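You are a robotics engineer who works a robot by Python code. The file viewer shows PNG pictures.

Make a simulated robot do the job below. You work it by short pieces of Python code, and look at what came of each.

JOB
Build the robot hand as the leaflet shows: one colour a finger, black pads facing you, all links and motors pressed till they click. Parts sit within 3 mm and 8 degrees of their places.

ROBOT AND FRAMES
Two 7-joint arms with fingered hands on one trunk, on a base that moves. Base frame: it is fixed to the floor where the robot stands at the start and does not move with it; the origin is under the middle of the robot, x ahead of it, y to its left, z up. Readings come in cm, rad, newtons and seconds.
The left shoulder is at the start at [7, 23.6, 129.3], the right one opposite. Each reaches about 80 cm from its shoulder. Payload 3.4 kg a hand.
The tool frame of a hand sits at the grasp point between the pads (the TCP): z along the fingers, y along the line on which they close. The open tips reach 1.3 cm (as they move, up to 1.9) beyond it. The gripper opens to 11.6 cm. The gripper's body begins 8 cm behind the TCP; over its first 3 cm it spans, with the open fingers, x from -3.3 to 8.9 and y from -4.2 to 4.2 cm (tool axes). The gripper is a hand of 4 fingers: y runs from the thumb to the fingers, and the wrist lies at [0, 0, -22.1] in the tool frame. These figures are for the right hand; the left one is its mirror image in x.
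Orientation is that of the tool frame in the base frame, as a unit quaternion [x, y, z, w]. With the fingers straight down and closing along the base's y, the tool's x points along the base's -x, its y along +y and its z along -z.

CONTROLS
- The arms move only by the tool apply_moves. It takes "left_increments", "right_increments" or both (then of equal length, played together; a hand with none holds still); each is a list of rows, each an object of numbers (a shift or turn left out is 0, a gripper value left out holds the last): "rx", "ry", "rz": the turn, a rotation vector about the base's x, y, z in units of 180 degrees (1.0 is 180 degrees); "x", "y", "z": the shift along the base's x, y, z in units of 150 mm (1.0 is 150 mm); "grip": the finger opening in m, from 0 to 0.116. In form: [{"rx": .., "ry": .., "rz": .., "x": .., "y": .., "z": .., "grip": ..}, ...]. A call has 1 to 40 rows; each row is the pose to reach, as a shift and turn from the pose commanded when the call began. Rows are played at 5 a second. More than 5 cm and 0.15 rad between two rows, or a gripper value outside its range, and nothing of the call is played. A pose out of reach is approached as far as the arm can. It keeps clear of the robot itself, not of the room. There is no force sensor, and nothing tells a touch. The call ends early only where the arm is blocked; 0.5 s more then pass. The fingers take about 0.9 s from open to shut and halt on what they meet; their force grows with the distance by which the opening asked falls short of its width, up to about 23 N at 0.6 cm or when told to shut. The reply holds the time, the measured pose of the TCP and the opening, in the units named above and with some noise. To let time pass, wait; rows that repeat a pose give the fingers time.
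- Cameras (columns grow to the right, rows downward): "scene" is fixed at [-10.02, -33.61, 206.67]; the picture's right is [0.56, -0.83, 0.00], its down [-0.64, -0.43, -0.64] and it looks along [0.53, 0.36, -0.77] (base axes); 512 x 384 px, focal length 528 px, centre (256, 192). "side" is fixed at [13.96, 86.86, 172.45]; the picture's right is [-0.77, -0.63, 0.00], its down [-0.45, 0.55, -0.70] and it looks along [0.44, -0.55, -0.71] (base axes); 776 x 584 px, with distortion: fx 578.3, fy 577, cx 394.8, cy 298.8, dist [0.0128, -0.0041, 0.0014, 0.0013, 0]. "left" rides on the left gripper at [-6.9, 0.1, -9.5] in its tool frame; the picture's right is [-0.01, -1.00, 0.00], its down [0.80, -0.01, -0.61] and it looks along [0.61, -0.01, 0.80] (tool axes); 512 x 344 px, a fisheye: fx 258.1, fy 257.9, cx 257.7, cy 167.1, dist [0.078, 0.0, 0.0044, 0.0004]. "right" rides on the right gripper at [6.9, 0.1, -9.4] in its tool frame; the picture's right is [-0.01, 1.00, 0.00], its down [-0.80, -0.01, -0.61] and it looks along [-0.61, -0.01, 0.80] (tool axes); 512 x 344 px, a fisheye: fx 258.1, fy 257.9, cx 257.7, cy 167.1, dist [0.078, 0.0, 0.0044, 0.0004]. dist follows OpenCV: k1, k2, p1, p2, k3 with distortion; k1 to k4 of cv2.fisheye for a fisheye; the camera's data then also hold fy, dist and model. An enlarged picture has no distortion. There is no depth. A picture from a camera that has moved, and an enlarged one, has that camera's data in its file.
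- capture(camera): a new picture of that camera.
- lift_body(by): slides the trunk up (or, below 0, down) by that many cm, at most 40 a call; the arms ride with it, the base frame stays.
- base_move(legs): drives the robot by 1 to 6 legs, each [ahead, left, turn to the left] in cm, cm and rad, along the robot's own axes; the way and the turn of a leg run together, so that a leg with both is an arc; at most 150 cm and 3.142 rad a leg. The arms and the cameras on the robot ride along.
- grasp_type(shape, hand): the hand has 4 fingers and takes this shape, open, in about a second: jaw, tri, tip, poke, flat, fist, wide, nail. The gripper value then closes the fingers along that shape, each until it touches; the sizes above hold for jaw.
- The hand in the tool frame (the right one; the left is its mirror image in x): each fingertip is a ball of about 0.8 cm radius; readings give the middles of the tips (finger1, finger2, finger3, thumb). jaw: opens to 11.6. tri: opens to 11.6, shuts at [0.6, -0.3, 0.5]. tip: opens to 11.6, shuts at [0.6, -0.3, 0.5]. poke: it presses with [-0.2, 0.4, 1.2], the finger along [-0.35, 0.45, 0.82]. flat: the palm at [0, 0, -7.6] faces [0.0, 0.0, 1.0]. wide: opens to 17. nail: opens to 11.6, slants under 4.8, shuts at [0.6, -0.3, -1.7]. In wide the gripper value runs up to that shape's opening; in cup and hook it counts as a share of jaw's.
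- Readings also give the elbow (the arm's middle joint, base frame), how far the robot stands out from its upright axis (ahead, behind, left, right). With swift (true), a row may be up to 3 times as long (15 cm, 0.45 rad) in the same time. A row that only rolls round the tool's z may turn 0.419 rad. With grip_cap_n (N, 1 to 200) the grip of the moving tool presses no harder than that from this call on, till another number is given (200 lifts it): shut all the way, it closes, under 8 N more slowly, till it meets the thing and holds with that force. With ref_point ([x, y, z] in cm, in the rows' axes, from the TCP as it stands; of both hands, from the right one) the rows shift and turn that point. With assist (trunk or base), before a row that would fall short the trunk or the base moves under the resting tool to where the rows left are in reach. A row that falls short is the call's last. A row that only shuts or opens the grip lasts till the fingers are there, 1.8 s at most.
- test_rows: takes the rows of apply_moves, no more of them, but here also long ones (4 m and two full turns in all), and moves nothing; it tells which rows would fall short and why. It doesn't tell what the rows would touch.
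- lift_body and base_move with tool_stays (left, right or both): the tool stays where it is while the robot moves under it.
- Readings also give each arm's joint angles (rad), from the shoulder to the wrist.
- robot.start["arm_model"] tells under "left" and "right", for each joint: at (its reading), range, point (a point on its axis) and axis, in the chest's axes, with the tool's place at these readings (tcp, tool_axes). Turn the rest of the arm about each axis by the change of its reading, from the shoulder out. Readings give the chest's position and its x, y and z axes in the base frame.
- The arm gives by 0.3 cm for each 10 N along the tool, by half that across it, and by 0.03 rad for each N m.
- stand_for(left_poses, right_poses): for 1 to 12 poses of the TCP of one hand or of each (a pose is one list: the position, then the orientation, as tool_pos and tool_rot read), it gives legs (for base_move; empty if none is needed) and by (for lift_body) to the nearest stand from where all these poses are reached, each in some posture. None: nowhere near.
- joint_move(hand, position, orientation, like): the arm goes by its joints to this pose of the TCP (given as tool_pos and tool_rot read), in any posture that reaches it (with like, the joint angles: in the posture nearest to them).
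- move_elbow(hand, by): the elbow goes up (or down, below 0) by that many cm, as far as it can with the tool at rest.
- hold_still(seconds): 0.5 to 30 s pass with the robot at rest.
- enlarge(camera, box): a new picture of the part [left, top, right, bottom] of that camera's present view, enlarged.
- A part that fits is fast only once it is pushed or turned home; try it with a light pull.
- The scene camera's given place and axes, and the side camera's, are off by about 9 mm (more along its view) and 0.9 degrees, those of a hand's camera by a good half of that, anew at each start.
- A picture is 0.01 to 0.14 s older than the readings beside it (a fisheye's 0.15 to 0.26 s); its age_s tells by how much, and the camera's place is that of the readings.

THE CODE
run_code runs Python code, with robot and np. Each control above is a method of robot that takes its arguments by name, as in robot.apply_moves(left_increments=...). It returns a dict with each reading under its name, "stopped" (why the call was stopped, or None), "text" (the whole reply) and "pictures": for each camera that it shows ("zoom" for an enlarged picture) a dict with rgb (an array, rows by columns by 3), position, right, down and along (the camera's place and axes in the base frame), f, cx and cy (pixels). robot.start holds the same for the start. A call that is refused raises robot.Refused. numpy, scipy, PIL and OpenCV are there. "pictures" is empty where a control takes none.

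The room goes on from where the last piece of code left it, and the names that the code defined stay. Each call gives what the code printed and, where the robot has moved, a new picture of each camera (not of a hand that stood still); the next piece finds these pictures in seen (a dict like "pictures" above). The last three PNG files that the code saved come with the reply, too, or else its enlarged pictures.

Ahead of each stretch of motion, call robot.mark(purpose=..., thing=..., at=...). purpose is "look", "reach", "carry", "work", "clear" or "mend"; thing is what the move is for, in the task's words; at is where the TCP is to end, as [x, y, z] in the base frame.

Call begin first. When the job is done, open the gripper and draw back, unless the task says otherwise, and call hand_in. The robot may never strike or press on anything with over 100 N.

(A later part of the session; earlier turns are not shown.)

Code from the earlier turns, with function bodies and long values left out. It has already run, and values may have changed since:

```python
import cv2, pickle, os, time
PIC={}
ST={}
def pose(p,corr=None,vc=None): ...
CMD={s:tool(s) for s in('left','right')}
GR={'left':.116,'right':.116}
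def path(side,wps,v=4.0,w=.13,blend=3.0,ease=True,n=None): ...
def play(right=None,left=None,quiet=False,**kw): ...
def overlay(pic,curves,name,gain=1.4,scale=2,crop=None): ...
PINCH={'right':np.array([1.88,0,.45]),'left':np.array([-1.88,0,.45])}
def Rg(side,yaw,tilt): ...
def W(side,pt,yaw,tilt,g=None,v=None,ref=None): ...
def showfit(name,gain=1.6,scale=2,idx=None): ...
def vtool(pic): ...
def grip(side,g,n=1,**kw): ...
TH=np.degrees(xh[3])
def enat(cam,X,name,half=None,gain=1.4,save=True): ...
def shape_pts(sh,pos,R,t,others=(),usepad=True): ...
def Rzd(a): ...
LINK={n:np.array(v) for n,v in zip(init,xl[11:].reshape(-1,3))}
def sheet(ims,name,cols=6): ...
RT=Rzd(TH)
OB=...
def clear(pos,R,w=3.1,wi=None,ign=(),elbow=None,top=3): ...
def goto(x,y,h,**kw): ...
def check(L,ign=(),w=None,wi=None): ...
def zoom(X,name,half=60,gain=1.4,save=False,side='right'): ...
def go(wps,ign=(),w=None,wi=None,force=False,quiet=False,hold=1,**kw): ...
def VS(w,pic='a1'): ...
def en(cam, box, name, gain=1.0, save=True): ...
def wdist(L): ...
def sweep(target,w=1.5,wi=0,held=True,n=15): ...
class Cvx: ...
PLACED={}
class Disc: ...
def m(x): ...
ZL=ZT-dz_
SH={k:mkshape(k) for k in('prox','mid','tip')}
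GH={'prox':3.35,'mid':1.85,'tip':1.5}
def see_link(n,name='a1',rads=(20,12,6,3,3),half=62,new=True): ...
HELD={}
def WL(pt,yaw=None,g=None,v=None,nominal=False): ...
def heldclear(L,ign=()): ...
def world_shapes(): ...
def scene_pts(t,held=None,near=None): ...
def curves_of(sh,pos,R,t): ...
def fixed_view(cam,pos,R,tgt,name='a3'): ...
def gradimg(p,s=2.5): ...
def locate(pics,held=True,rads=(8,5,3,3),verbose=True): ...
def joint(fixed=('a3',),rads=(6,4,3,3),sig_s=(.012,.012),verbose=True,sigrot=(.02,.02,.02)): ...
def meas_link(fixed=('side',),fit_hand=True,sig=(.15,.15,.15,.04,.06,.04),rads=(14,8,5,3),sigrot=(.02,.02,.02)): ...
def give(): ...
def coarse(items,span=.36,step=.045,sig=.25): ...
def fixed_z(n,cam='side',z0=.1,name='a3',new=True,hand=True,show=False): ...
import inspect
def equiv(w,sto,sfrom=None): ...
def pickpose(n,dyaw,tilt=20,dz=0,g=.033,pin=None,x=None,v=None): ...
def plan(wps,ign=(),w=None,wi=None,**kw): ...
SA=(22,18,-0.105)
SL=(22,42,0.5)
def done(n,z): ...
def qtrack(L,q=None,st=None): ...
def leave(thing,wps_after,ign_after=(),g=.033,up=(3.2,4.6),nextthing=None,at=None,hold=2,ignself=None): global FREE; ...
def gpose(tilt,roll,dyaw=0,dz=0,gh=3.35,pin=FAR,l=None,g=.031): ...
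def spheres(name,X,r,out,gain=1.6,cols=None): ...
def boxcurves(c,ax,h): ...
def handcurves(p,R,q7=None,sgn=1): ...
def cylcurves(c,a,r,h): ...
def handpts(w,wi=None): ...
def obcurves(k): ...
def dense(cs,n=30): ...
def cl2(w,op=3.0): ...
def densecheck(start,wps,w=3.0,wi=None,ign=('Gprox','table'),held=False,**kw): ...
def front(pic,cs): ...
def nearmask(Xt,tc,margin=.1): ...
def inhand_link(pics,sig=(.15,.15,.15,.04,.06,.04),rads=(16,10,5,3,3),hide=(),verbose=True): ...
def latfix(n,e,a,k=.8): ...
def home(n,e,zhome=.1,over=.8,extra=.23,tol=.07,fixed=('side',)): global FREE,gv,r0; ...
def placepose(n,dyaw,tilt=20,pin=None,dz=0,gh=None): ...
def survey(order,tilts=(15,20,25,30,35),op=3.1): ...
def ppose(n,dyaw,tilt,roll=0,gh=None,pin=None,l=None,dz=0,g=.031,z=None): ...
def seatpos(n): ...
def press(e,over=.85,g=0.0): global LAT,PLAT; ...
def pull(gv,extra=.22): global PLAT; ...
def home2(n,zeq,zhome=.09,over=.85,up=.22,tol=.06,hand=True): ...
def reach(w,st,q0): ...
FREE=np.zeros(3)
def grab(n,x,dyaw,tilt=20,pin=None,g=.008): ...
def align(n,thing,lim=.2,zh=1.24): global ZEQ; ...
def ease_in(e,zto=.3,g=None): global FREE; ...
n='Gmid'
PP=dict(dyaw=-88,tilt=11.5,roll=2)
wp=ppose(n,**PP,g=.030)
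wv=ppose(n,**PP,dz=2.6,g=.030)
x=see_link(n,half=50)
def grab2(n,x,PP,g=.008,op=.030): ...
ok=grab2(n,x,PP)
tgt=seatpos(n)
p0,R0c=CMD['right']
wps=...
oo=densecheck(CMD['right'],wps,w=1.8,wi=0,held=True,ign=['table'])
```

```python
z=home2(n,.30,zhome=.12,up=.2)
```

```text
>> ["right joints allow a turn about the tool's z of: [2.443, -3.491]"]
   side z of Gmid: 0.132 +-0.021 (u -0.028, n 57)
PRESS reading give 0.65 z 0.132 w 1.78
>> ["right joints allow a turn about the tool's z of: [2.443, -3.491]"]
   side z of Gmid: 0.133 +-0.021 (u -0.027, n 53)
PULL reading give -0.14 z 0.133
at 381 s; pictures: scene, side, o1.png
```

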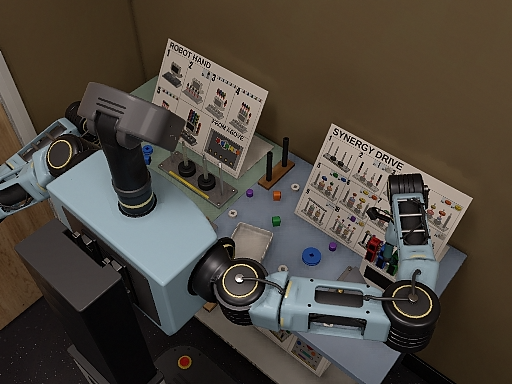

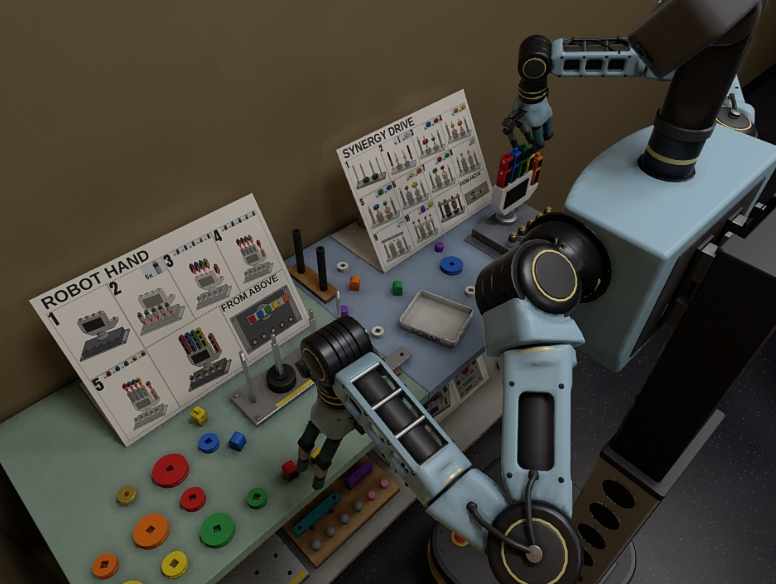

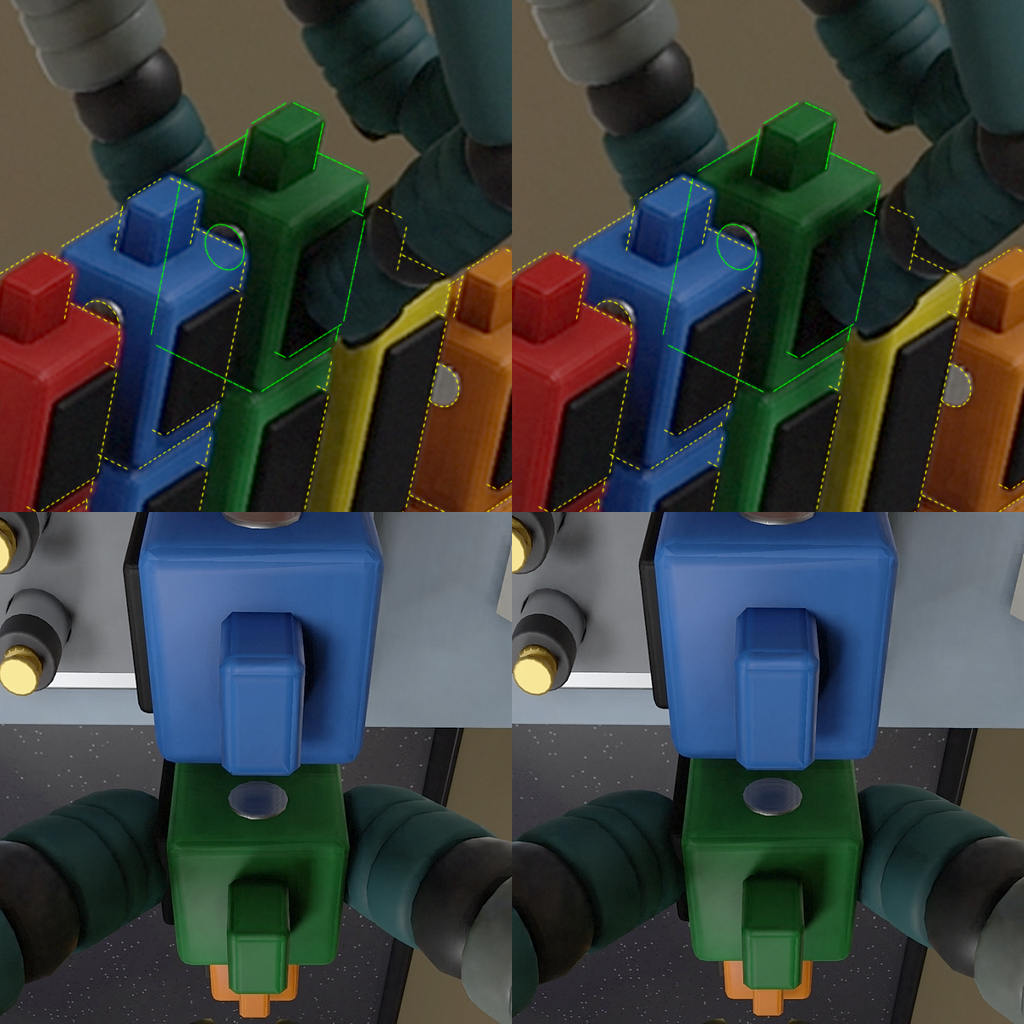

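```python
done('Gmid',.13)
n='Ymid'; PP=dict(dyaw=-90,tilt=27,roll=0)
wp=ppose(n,**PP,g=.030); wv=ppose(n,**PP,dz=2.6,g=.030); print(clear(wp[0],wp[1],3.0,ign=[n]))
def trip(pre,stand_,tail,n,wmid,up=(2.6,4.6)):
    we=equiv(pre,stand_); print('equivalent pose here',we[0])
    sv=CMD['right']; CMD['right']=we[:2]; ok=sweep(stand_,3.3,3.3,held=False,n=40); CMD['right']=sv
    p0,R0c=CMD['right']; g0=GR['right']; GR['right']=.033
    L=path('right',[(p0+[0,0,up[0]],R0c,.033,2.5),(p0+[0,0,up[1]],R0c,.033)]+wmid+[we]); ok&=check(L,ign=[HELD['n']]); qt=qtrack(L); GR['right']=g0
    print('first leg',min(clear(a,b,3.3,top=1)[0] for a,b,g in L[1:]),qt[-1],min(wdist(L)))
    CMD['right']=pre[:2]; L2=path('right',tail); CMD['right']=sv
    qt2=qtrack(L2,q=qt[-1][0],st=(*stand_,ST['chest position'][2]))
    for (a,b,g),t in zip(L2,qt2): print('  ',a,t,clear(a,b,3.1,elbow=t[2],ign=[n],top=2))
    return we,ok
pre=W('right',[69,64,100.5],9,27,.031); wmid=[(np.array([63.5,-13,107.]),Rg('right',-62,18),.033)]
tail=[(wv[0]+[-2.5,.3,4.5],wv[1],.030),wv]
we,ok=trip(pre,SL,tail+[wp],n,wmid)
```

```text
[(1.04, 'leafH', 'idle'), (1.09, 'table', 'near'), (2.1, 'disc0', 'near')]
equivalent pose here [ 74.749   8.314 101.754]
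sweep to [ 70.453  64.23  101.754] (3.4, 'pole2', 'near') None
rows 14 clearance ((1.36, 'Bmid', 'near'), 0) | every row is in reach
first leg (1.88, 'Rmid', 'near') (array([ 1.66,  0.28, -1.82,  1.63,  1.18, -1.42,  0.19]), np.float64(0.0), array([ 53., -14., 128.])) 34.1
   [ 71.268  64.207 100.246] (array([ 1.64,  0.27, -1.84,  1.6 ,  1.15, -1.39,  0.19]), np.float64(0.0), array([ 66.,  33., 127.])) [(6.38, 'pole2', 'near'), (10.97, 'shaft1', 'near')]
   [72.899 64.162 97.229] (array([ 1.58,  0.27, -1.87,  1.53,  1.11, -1.32,  0.16]), np.float64(0.0), array([ 65.,  33., 126.])) [(4.07, 'pole2', 'near'), (9.33, 'shaft1', 'near')]
   [74.53  64.117 94.212] (array([ 1.53,  0.25, -1.9 ,  1.44,  1.08, -1.25,  0.13]), np.float64(0.0), array([ 65.,  34., 124.])) [(2.19, 'pole2', 'near'), (8.65, 'shaft1', 'near')]
   [76.163 64.061 91.196] (array([ 1.47,  0.23, -1.93,  1.34,  1.05, -1.18,  0.09]), np.float64(0.0), array([ 65.,  34., 123.])) [(2.14, 'pole2', 'near'), (7.36, 'leafH', 'idle')]
   [77.816 63.909 88.195] (array([ 1.41,  0.2 , -1.95,  1.22,  1.04, -1.1 ,  0.05]), np.float64(0.0), array([ 64.,  35., 121.])) [(2.69, 'pole2', 'near'), (4.45, 'leafH', 'idle')]
   [78.974 63.77  85.07 ] (array([ 1.34,  0.16, -1.97,  1.08,  1.03, -1.03,  0.01]), np.float64(0.0), array([ 64.,  36., 119.])) [(1.92, 'leafH', 'idle'), (2.79, 'table', 'near')]
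   [79.05  63.761 83.374] (array([ 1.3 ,  0.13, -1.98,  1.02,  1.02, -0.99,  0.  ]), np.float64(0.0), array([ 63.,  36., 118.])) [(1.03, 'leafH', 'idle'), (1.09, 'table', 'near')]
at 381 s; pictures: scene, side
```

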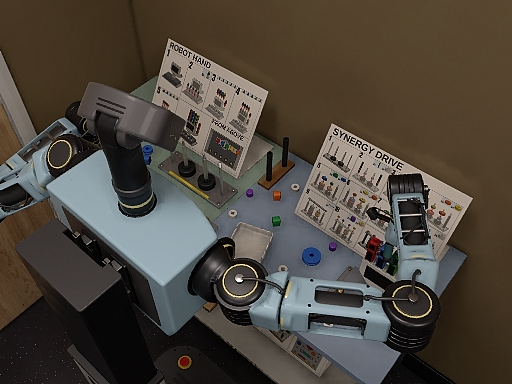

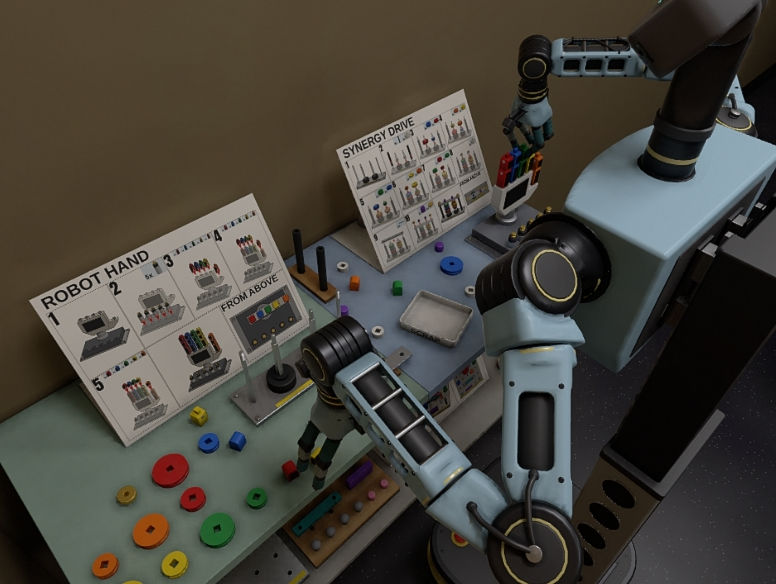

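```python
assert ok
leave('green middle link',wmid+[we],[],g=.033,up=(2.6,4.6),nextthing='yellow middle link',at=wp[0],hold=0)
for k in('Rmid','Bmid','Gmid'): fixed_z(k,hand=False)
goto(*SL)
go(tail,ign=[n],hold=2)
x=see_link(n,half=50); print(x)
```

```text
rows 14 clearance ((1.36, 'Bmid', 'near'), 0) | every row is in reach
own [0.31, 1.91, 2.8, 3.15, 4.28, 5.38]
arm (1.36, 'Bmid', 'near') q end [ 1.66  0.28 -1.82  1.63  1.18 -1.42  0.19] max ik err 0.0
>> ["right joints allow a turn about the tool's z of: [2.443, -3.491]"]
>> ["right joints allow a turn about the tool's z of: [3.665, -3.142]"]
right pos [ 74.87   8.54 101.8 ] err [0.12 0.23 0.05] roterr deg [-0.06 -0.06 -0.1 ] w 3.4 
   tips [[1.96, 2.37, 0.32], [-1.92, 2.45, 0.42], [-1.94, -2.47, 0.44], [1.77, -2.41, 0.39]] 
   q [1.684, 0.262, -1.826, 1.625, 1.194, -1.414, 0.202] elbow [53.06, -13.85, 128.44]
t 386.0 base [22.3, 17.85, -0.11] chest [22.44, 17.7, 125.78] stopped None
   side z of Rmid: 0.158 +-0.018 (u -0.062, n 118)
   side z of Bmid: 0.144 +-0.019 (u -0.055, n 84)
   side z of Gmid: 0.131 +-0.019 (u -0.038, n 84)
base [22.01, 41.82, 0.502] t 388.2 None right [70.12, 64.87, 101.79]
rows 8 clearance ((2.25, 'pole2', 'near'), 3) | every row is in reach
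>> ["right joints allow a turn about the tool's z of: [3.665, -3.142]"]
right pos [79.11 63.88 86.05] err [0.06 0.12 0.08] roterr deg [-0.16 -0.05  0.26] w 3.0 
   tips [[1.84, 2.28, 0.48], [-1.88, 2.32, 0.52], [-1.96, -2.36, 0.49], [1.76, -2.32, 0.47]] 
   q [1.37, 0.188, -1.953, 1.129, 1.03, -1.052, 0.009] elbow [63.64, 35.31, 119.15]
t 390.1 base [22.01, 41.83, 0.502] chest [21.85, 42.15, 125.86] stopped None
fit n 178 inl 177 rms 0.58 x [ 77.367  63.658  80.127 100.41 ] sd [0.014 0.003 0.016 0.235]
[ 77.367  63.658  80.127 100.41 ]
at 390 s; pictures: scene, right, left, side, o1.png
```

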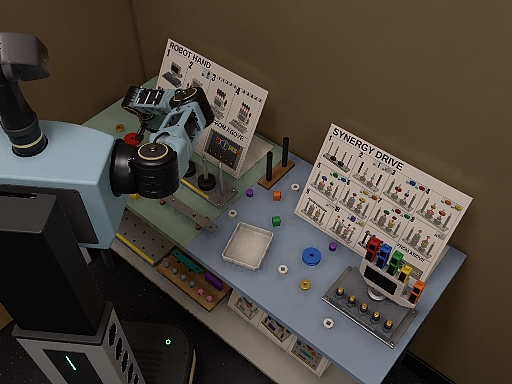

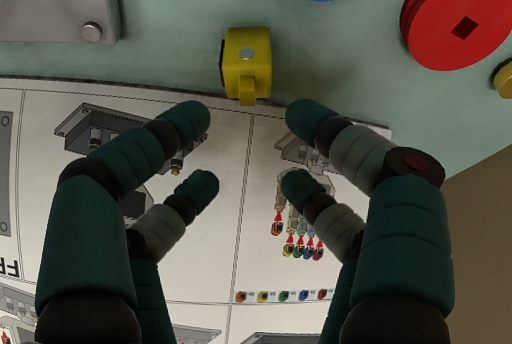

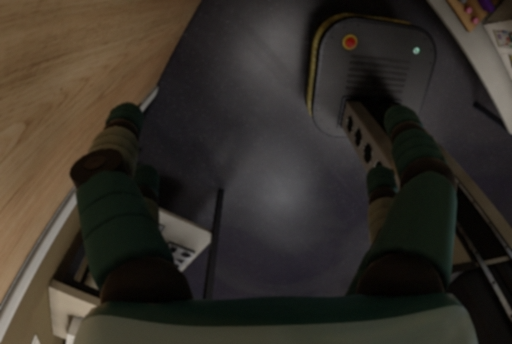

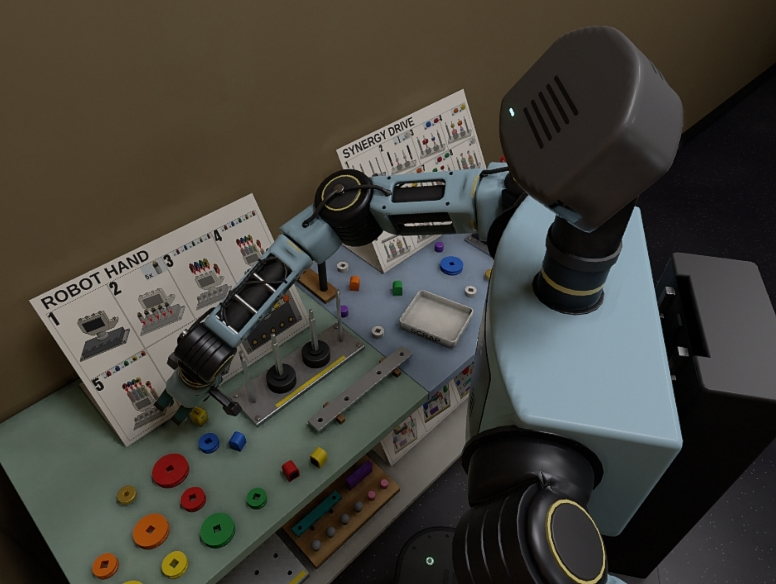

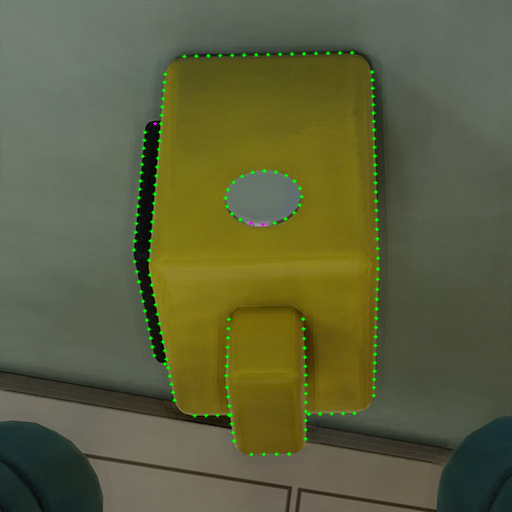

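```python
PLACED['Bmid'][2]=seatpos('Bmid')[2]+.14
ok=grab2(n,x,PP); assert ok
tgt=seatpos(n); robot.mark(purpose='carry',thing='yellow middle link',at=[float(v) for v in WL(tgt,nominal=True)[0]])
en('right',[185,25,325,175],'a1',save=False); inhand_link(['a1'],rads=(20,12,6,3,3)); showfit('o2',scale=1)
p0,R0c=CMD['right']
wps=[(p0+[-.3,0,2.8],R0c,0.0,2.5),(p0+[-2.8,.5,7.5],R0c,0.0),W('right',[68,64,101],5,27,0.)]
oo=densecheck(CMD['right'],wps,w=1.8,wi=0,held=True,ign=['table']); print(min(o[1] for o in oo),min(o[2] for o in oo))
assert min(o[1][0] for o in oo)>.6 and min(o[2][0] for o in oo)>.45
go(wps,w=1.8,wi=0,hold=0,quiet=True)
assert sweep(SA,1.8,0,n=40)
goto(*SA)
wps=[WL(tgt+RT@[-3.5,15,5.0],yaw=TH+25),WL(tgt+RT@[-3,2,5.2],yaw=TH+2),WL(tgt+RT@[-.3,-.2,3.9]),WL(tgt+[0,0,1.55],v=2)]
oo=densecheck(CMD['right'],wps,w=1.8,wi=0,held=True,ign=['table'])
print(min(o[1] for o in oo),min(o[2] for o in oo)); print(*oo[-9:],sep='\n')
assert min(o[1][0] for o in oo)>.6 and min(o[2][0] for o in oo)>.45
go(wps,w=1.8,wi=0,hold=2)
e,a=meas_link(rads=(20,12,6,3,3))
```

```text
move [-0.031 -0.105 -2.631]
rows 4 clearance ((1.01, 'leafH', 'idle'), 3) | every row is in reach
>> ["right joints allow a turn about the tool's z of: [3.665, -3.142]"]
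>> ["right joints allow a turn about the tool's z of: [3.665, -3.142]"]
width 1.62 [[1.87, 1.65, 0.52], [-1.87, 0.51, 0.04], [-1.88, -0.42, 0.06], [1.85, -1.47, 0.37]]
fit n 130 inl 123 rms 0.74 x [-0.121  0.037 -0.002  0.057 -0.004 -0.014] sd [0.013 0.005 0.026 0.006 0.007 0.007]
   in hand: grip pt [1.759 0.249 0.298] turn vs nominal (deg, tool axes) [ 3.3 -0.2 -0.8]
(1.8, 'leafH', 'idle') (2.38, 'disc0')
rows 7 clearance ((2.25, 'table', 'near'), 0) | every row is in reach
>> ["right joints allow a turn about the tool's z of: [3.665, -3.316]"]
sweep to [ 73.703   9.254 102.254] (3.9, 'shaft1', 'near') (2.86, 'shaft1')
base [22.34, 17.32, -0.104] t 397.0 None right [73.59, 8.97, 102.25]
(1.26, 'Gmid', 'near') (0.77, 'Yprox')
(array([ 66.3,  -6. , 106.4]), (8.2, 'Rmid', 'idle'), (9.87, 'Rmid'))
(array([ 64.7,  -9.4, 107.3]), (5.85, 'Rmid', 'idle'), (6.83, 'Rmid'))
(array([ 63.3, -12.8, 108. ]), (4.71, 'Rmid', 'idle'), (4.38, 'Rmid'))
(array([ 62.8, -16.6, 108.2]), (3.04, 'Rmid', 'near'), (2.4, 'Rmid'))
(array([ 62.4, -20.4, 108.2]), (2.7, 'Rmid', 'near'), (2.33, 'Bmid'))
(array([ 62.1, -24.1, 108.2]), (2.61, 'Gmid', 'near'), (2.17, 'Gmid'))
(array([ 63.5, -27. , 107.3]), (2.02, 'Gmid', 'near'), (1.2, 'Gmid'))
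(array([ 64.5, -27.6, 105.6]), (1.7, 'Gmid', 'near'), (1.06, 'Gmid'))
(array([ 64.6, -27.6, 104.7]), (1.26, 'Gmid', 'near'), (0.77, 'Yprox'))
rows 15 clearance ((1.26, 'Gmid', 'near'), 12) | every row is in reach
>> ["right joints allow a turn about the tool's z of: [2.269, -3.665]"]
right pos [ 64.71 -27.64 104.73] err [ 0.09 -0.07  0.07] roterr deg [0.17 0.08 0.12] w 1.61 
   tips [[1.94, 1.65, 0.37], [-1.87, 0.51, 0.04], [-1.88, -0.42, 0.06], [1.85, -1.47, 0.37]] 
   q [1.806, 1.155, -1.888, 1.852, 1.236, -1.696, 0.672] elbow [37.2, -31.55, 127.88]
t 400.2 base [22.34, 17.31, -0.104] chest [22.12, 17.62, 125.66] stopped None
fit n 106 inl 106 rms 0.45 x [ 0.001 -0.056 -0.029 -0.03   0.006  0.005] sd [0.018 0.005 0.03  0.006 0.01  0.006]
   in hand: grip pt [1.76  0.193 0.27 ] turn vs nominal (deg, tool axes) [ 1.6  0.1 -0.5]
fit n 267 inl 264 rms 0.69 x [-0.    -0.001  0.    -0.058 -0.205 -0.132] sd [0.001 0.001 0.001 0.012 0.012 0.015]
   hand only: link-seat [ 0.026 -0.146  1.526]
JOINT link-seat [ 0.024 -0.124  1.528] turn [ 0.4 -1.6  0.5] sd [0.006 0.023 0.016] [0.4 0.2 0.4] scales [-0.003  0.001] fixed off [0.011 0.037 0.014] grip pt [1.778 0.193 0.246] vis-cmd [ 0.013 -0.179 -0.058]
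at 400 s; pictures: scene, right, left, side, o2.png, o1.png
```

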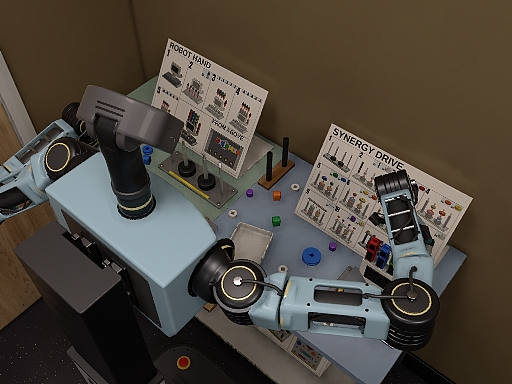

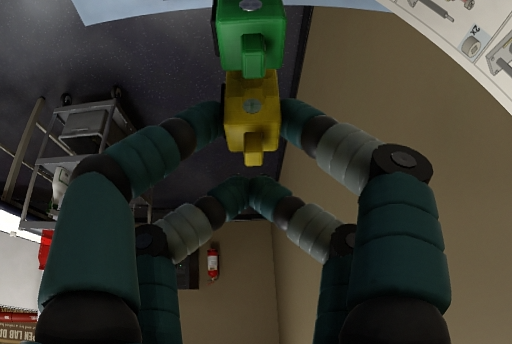

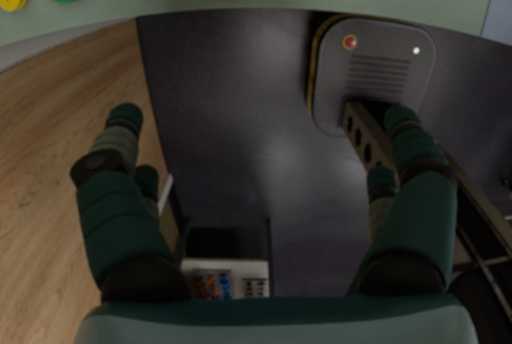

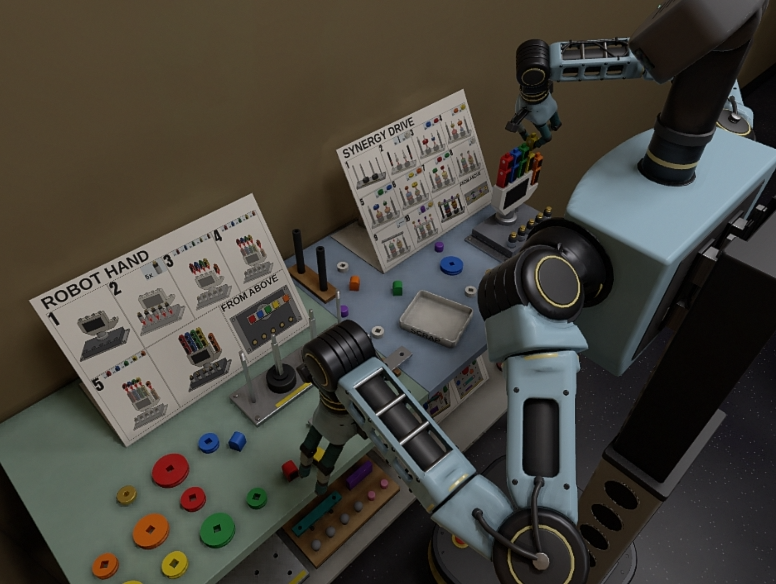

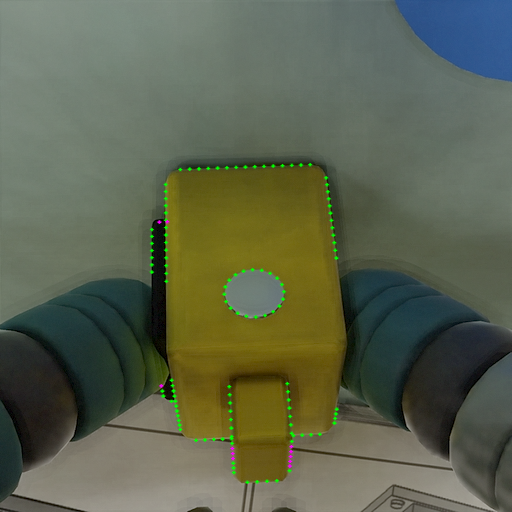

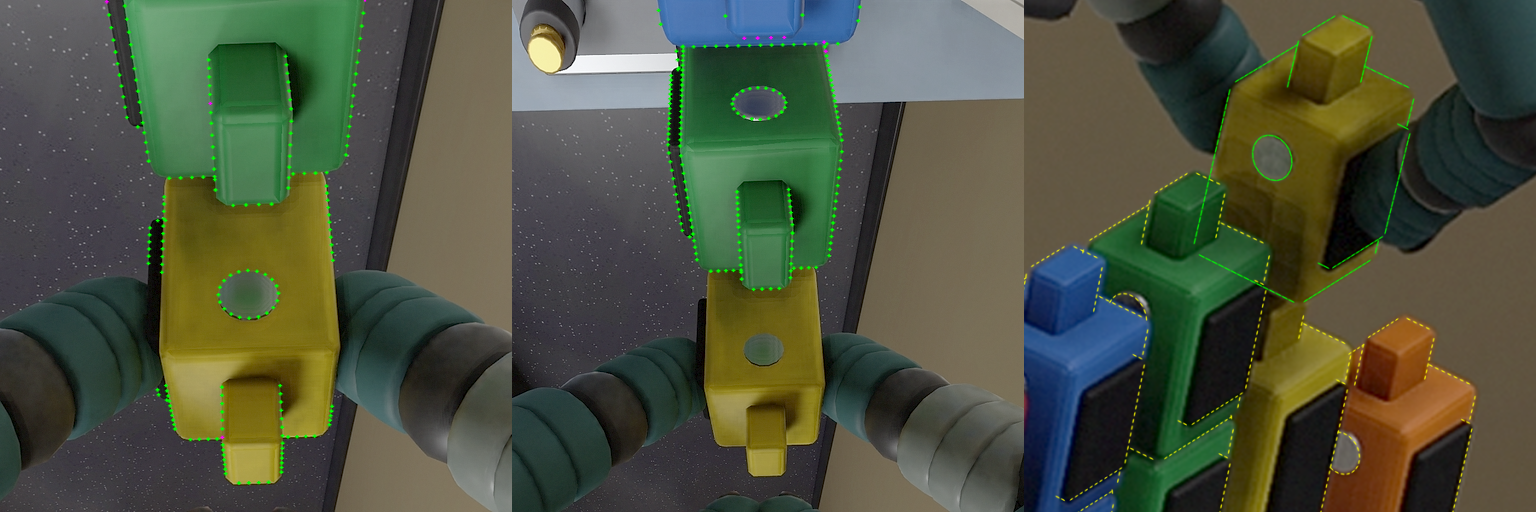

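```python
e,a,zs=align(n,'yellow middle link')
```

```text
rows 4 clearance ((1.05, 'Gmid', 'near'), 1) | every row is in reach
>> ["right joints allow a turn about the tool's z of: [2.269, -3.665]"]
fit n 104 inl 103 rms 0.47 x [-0.019 -0.053  0.019 -0.034  0.011 -0.007] sd [0.019 0.005 0.031 0.007 0.01  0.006]
   in hand: grip pt [1.758 0.14  0.265] turn vs nominal (deg, tool axes) [-0.3  0.7 -0.8]
fit n 289 inl 289 rms 0.65 x [-0.    -0.001  0.     0.164 -0.119 -0.167] sd [0.001 0.001 0.001 0.011 0.011 0.015]
   hand only: link-seat [-0.023  0.092  1.328]
JOINT link-seat [-0.025 -0.068  1.219] turn [ 0.4 -1.9  1.4] sd [0.006 0.023 0.016] [0.4 0.2 0.4] scales [ 0.012 -0.   ] fixed off [0.014 0.039 0.009] grip pt [1.67  0.134 0.423] vis-cmd [-0.018 -0.077  0.034]
NOT EASED IN
at 401 s; pictures: scene, side, o1.png
```

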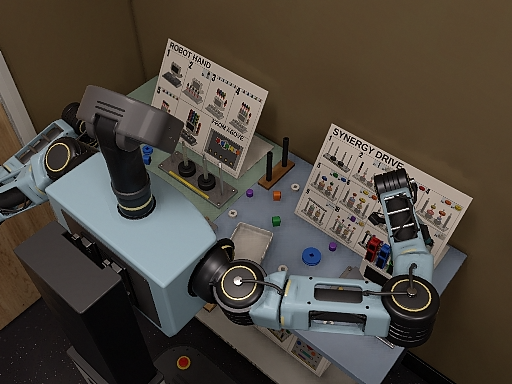

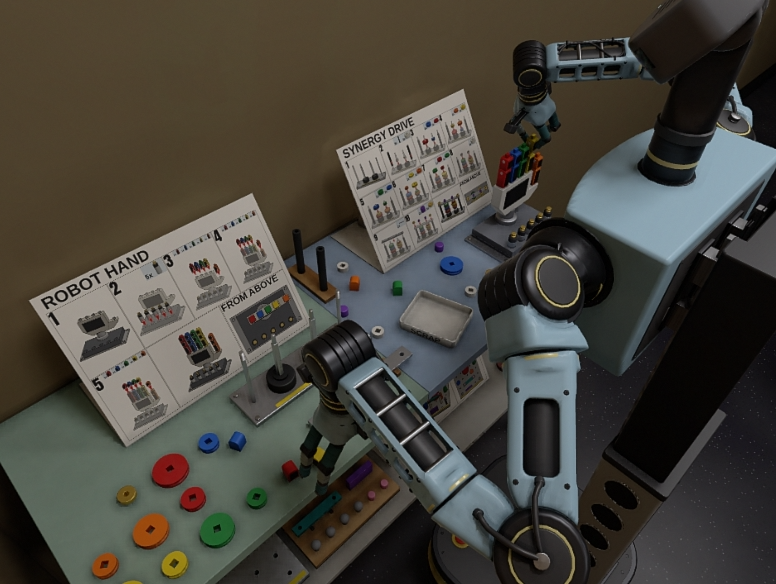

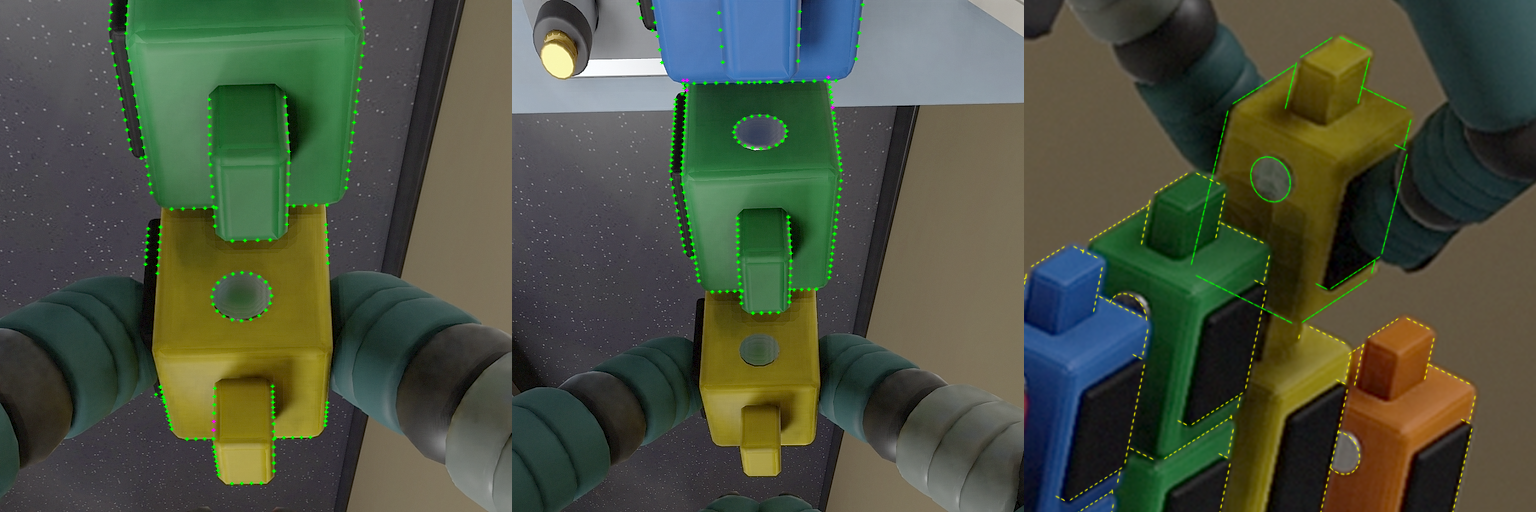

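```python
e,a=meas_link(); print(ST['right_fingertips'])
```

```text
fit n 104 inl 102 rms 0.43 x [ 0.082  0.006 -0.148  0.     0.     0.   ] sd [0.019 0.005 0.031 0.007 0.01  0.006]
   in hand: grip pt [1.753 0.14  0.275] turn vs nominal (deg, tool axes) [-0.4  0.7 -0.9]
fit n 289 inl 289 rms 0.64 x [-0.    -0.001  0.     0.164 -0.119 -0.167] sd [0.001 0.001 0.001 0.011 0.011 0.015]
   hand only: link-seat [-0.022  0.082  1.322]
JOINT link-seat [-0.025 -0.067  1.219] turn [ 0.4 -1.9  1.4] sd [0.006 0.023 0.016] [0.4 0.2 0.4] scales [ 0.012 -0.   ] fixed off [0.014 0.038 0.009] grip pt [1.671 0.134 0.423] vis-cmd [-0.017 -0.077  0.034]
[[1.92, 1.48, 0.36], [-1.87, 0.51, 0.04], [-1.88, -0.42, 0.06], [1.81, -1.66, 0.38]]
at 401 s; pictures: o1.png
```

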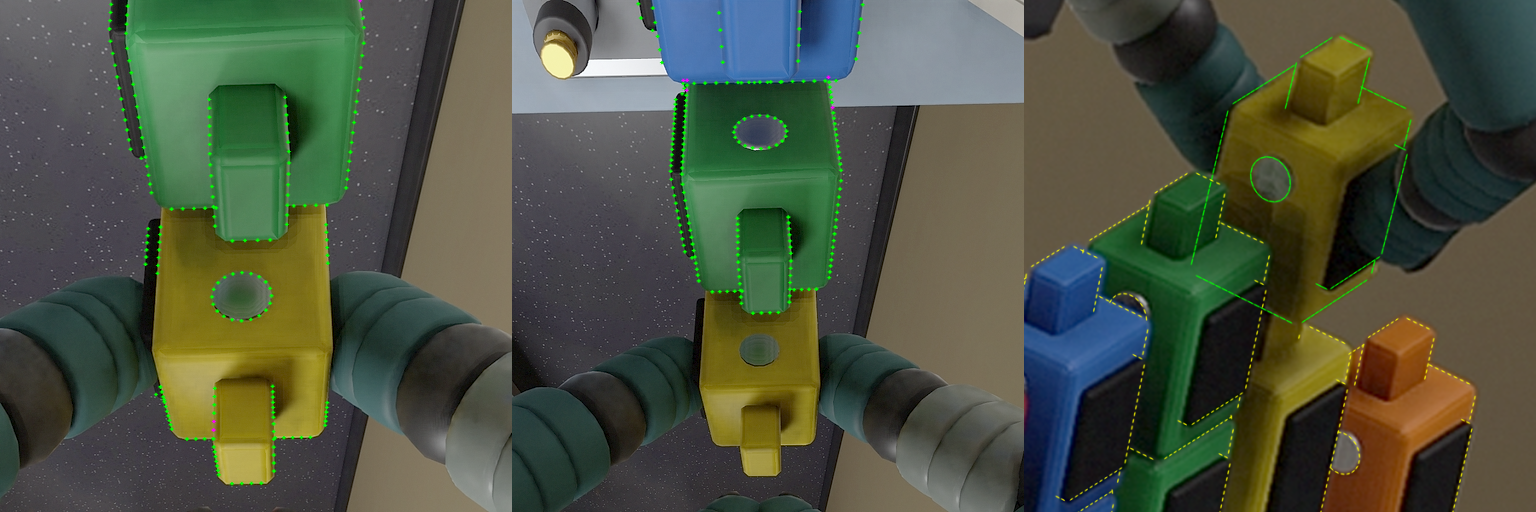

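```python
def ease_in2(n,zto=.34,off=(0,0)):
    global FREE
    FREE=vtool('a1')[0]-CMD['right'][0]; tgt=seatpos(n)
    L=[VS(WL(tgt+RT@[off[0],off[1],z]))[:2]+(GR['right'],) for z in (1.14,1.08,.85,.6,zto,zto)]
    play(right=L,quiet=True)
ease_in2(n,off=(0,-.02)); e,a=meas_link(); print('give',give()); zs=fixed_z(n,z0=.33)
```

```text
>> ["right joints allow a turn about the tool's z of: [2.269, -3.665]"]
fit n 63 inl 63 rms 0.58 x [ 0.043 -0.015 -0.105 -0.01  -0.001 -0.   ] sd [0.036 0.01  0.051 0.01  0.014 0.01 ]
   in hand: grip pt [1.714 0.119 0.318] turn vs nominal (deg, tool axes) [-1.   0.6 -0.9]
fit n 325 inl 323 rms 0.66 x [-0.001 -0.     0.    -0.064 -0.196 -0.095] sd [0.001 0.001 0.001 0.009 0.011 0.012]
   hand only: link-seat [ 0.037 -0.015  0.592]
JOINT link-seat [ 0.025 -0.06   0.557] turn [-0.7 -0.2  0.1] sd [0.008 0.03  0.019] [0.6 0.4 0.5] scales [ 0.007 -0.   ] fixed off [0.012 0.036 0.012] grip pt [1.713 0.115 0.352] vis-cmd [ 0.01  -0.17   0.205]
give 0.17148092348250543
   side z of Ymid: 0.458 +-0.021 (u 0.018, n 64)
at 403 s; pictures: scene, right, side, o1.png
```

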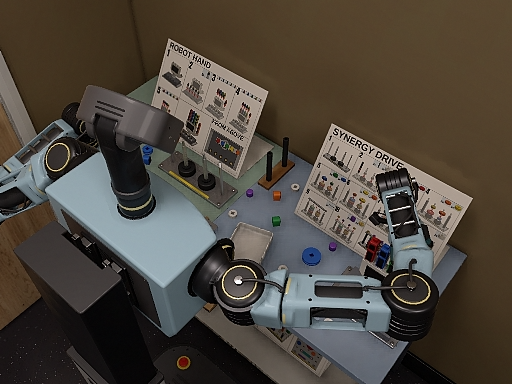

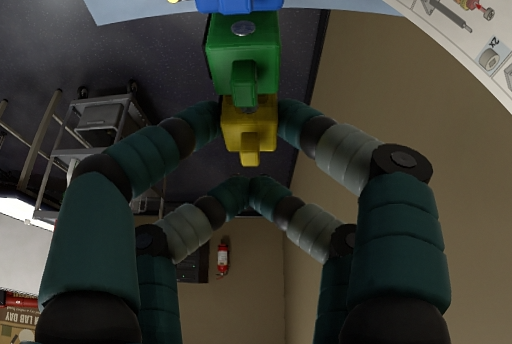

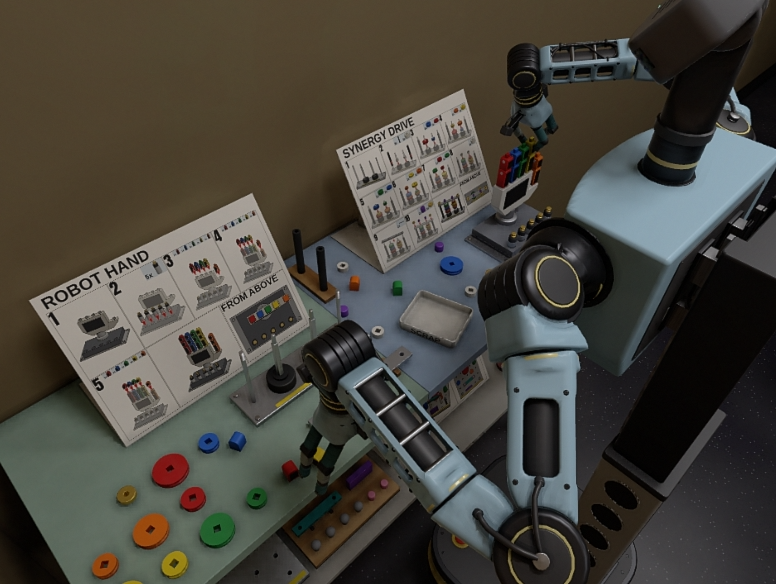

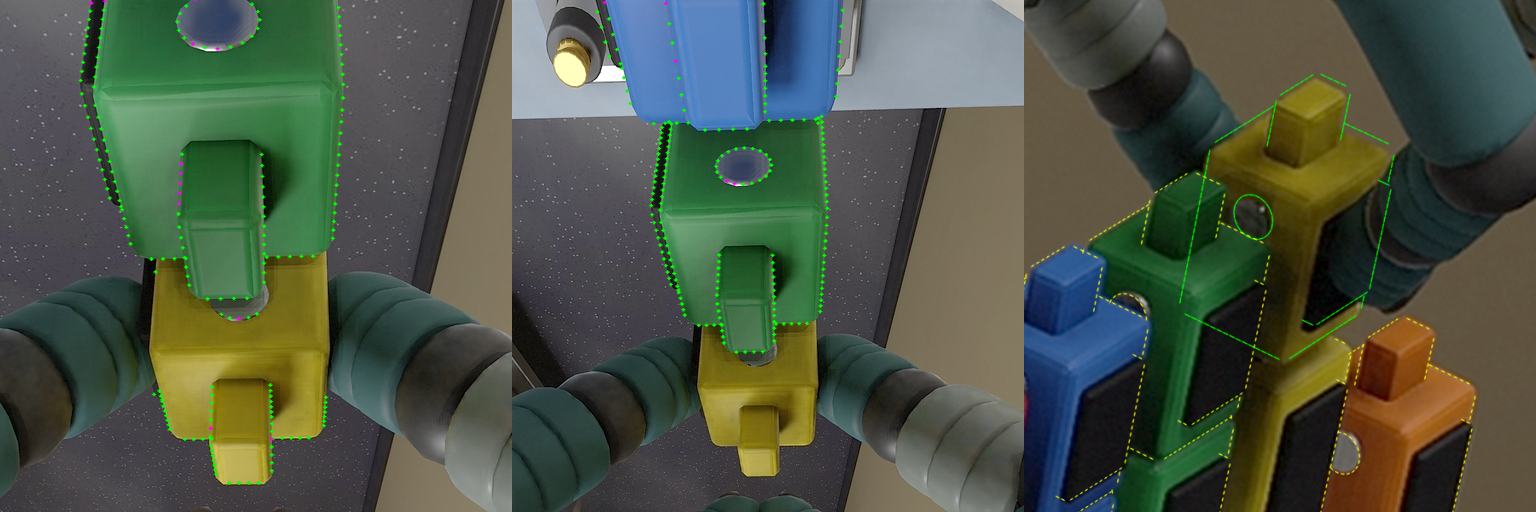

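```python
z=home2(n,.41,zhome=.125,up=.21)
```

```text
>> ["right joints allow a turn about the tool's z of: [2.269, -3.665]"]
   side z of Ymid: 0.126 +-0.020 (u -0.025, n 57)
PRESS reading give 0.71 z 0.126 w 1.58
>> ["right joints allow a turn about the tool's z of: [2.269, -3.665]"]
   side z of Ymid: 0.138 +-0.021 (u -0.017, n 57)
PULL reading give -0.3 z 0.138
at 404 s; pictures: scene, right, side, o1.png
```

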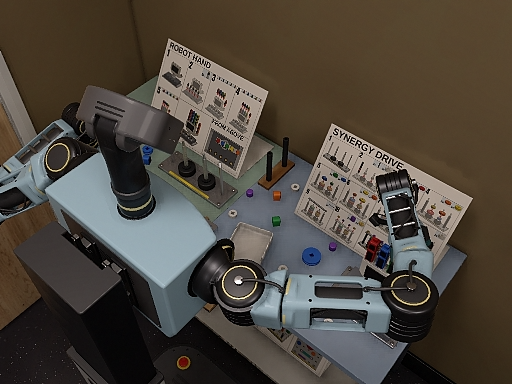

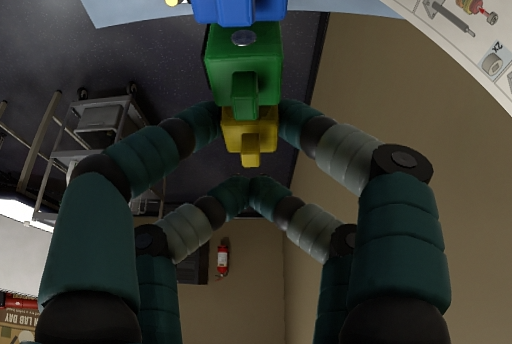

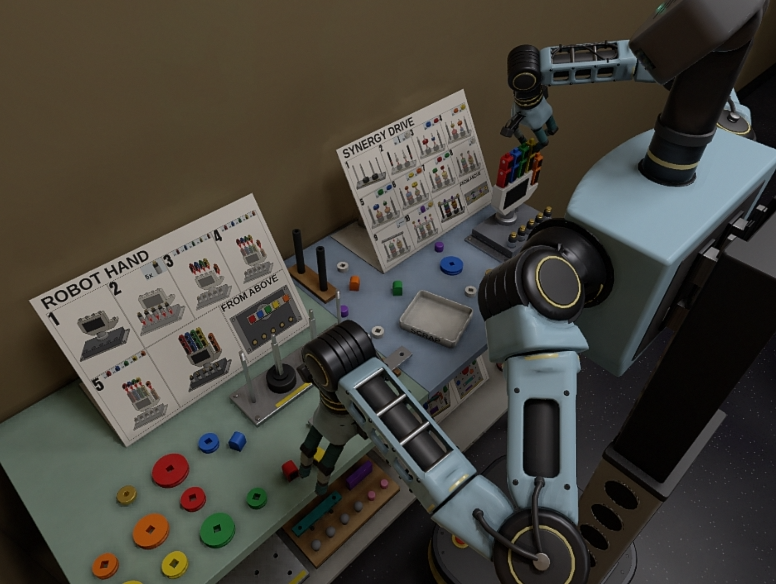

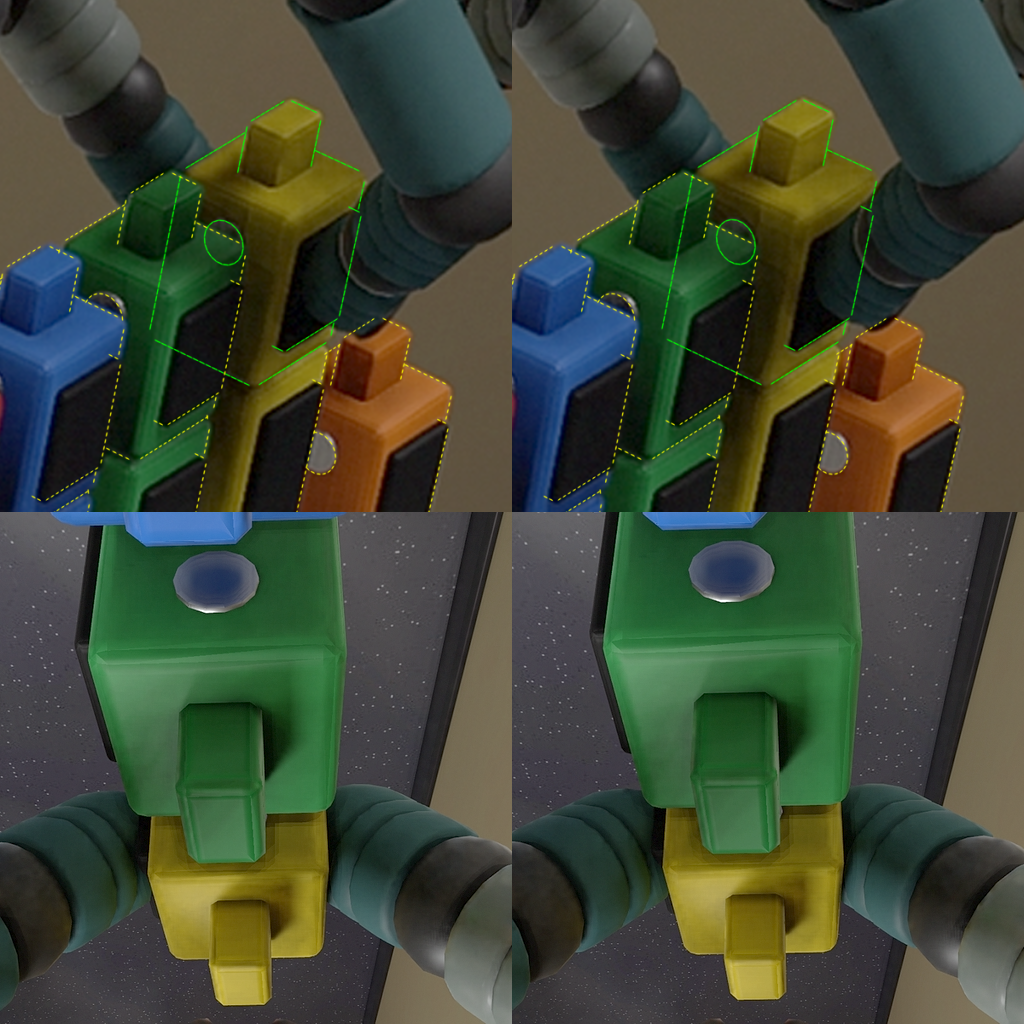

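```python
done('Ymid',.13); GH['tip']=1.65
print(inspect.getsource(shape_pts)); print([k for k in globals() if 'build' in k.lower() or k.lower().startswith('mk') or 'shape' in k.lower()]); print(type(SH['tip']),SH['tip'])
survey([('Otip',-90),('Rtip',-90),('Btip',-90),('Gtip',-90),('Ytip',-90)],tilts=(10,20,30,35),op=3.0)
```

```text
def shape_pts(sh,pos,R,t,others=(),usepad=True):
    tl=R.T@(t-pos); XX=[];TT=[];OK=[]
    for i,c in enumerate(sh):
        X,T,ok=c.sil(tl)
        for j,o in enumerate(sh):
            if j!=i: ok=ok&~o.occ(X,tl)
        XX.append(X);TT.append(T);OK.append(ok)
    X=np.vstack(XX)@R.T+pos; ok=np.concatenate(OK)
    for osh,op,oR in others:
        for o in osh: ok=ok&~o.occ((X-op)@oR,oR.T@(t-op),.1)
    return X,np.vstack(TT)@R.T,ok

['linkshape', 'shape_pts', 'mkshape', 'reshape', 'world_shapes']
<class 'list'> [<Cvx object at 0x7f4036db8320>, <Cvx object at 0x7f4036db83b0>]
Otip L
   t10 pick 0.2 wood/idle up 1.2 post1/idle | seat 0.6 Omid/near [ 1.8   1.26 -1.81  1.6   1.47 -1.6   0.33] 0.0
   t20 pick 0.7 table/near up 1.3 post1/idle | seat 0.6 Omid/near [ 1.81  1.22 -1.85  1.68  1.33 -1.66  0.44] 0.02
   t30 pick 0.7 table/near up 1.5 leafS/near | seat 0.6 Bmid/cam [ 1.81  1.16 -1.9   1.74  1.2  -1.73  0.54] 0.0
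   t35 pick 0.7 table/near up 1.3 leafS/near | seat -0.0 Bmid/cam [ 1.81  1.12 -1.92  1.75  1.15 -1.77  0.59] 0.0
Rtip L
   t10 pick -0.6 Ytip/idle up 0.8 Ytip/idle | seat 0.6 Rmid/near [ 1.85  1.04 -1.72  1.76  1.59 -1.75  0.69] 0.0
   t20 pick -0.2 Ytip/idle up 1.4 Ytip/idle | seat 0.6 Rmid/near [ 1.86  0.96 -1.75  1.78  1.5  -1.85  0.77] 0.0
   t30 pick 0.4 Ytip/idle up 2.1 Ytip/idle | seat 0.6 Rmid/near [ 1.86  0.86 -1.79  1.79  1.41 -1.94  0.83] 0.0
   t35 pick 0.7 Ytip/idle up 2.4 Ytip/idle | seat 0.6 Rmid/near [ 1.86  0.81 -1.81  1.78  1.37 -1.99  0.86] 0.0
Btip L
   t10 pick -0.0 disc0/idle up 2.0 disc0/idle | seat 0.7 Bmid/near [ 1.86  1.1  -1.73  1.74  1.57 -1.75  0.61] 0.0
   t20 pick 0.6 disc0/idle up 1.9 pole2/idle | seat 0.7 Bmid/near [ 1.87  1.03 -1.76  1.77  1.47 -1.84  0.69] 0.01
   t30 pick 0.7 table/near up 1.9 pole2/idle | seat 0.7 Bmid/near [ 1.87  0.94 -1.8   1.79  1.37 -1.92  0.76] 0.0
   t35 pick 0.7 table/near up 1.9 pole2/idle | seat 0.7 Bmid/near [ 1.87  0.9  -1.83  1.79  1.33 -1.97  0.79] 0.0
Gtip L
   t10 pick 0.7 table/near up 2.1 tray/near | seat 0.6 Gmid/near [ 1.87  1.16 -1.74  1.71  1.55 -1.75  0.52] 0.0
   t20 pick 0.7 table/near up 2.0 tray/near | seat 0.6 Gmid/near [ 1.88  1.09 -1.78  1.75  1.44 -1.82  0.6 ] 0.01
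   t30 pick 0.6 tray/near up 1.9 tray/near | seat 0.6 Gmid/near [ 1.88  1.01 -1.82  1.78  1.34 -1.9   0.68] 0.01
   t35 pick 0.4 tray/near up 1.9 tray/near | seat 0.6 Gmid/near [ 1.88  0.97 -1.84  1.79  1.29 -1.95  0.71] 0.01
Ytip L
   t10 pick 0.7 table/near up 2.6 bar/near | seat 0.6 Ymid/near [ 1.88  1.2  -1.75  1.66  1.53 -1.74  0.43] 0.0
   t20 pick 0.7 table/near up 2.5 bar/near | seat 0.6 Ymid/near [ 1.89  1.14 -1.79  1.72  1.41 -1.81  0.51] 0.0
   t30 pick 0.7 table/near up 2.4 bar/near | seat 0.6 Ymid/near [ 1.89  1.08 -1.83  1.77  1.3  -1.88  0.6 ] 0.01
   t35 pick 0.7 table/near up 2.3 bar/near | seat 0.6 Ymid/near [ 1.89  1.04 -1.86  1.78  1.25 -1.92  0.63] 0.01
at 404 s; pictures: none, as the robot has not moved
```

```python
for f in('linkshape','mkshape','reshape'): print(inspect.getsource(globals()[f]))
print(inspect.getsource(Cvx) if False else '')
ims=[]
for k in('Otip','Gtip','Btip','Rtip','Ytip'):
    for c in('side','scene'):
        X=np.array([*LINK[k][:2],81.5]); enat(c,X,c[:2]+k,save=False); q=PIC[c[:2]+k]; H_,W_=q['rgb'].shape[:2]
        cvs=curves_of(SH['tip'],np.array([*LINK[k][:2],ZL]),Rzd(LINK[k][2]),pose(q)[1])
        ims.append(cv2.resize(overlay(c[:2]+k,cvs,None,crop=(W_//2-70,H_//2-70,W_//2+70,H_//2+70),scale=3,gain=1.7),(320,320),interpolation=cv2.INTER_AREA))
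sheet(ims[0::2]+ims[1::2],'o1',cols=5)
```

```text
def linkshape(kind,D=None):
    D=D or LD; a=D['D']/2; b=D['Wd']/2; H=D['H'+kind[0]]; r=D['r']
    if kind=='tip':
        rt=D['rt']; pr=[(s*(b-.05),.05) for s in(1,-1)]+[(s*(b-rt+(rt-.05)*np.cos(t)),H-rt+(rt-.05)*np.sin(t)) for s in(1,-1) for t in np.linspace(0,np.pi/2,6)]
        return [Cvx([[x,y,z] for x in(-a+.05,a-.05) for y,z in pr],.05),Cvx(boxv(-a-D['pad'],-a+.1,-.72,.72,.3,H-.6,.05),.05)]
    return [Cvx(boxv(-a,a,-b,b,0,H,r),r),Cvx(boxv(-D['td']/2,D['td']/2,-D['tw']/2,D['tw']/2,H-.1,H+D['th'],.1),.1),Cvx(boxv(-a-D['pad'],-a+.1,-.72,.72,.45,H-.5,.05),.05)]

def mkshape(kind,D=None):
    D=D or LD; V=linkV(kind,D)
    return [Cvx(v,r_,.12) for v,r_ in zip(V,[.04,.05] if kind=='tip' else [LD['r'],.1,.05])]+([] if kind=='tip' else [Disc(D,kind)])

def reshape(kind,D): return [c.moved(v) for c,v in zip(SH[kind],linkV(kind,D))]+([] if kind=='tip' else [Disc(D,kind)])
at 404 s; pictures: o1.png
```

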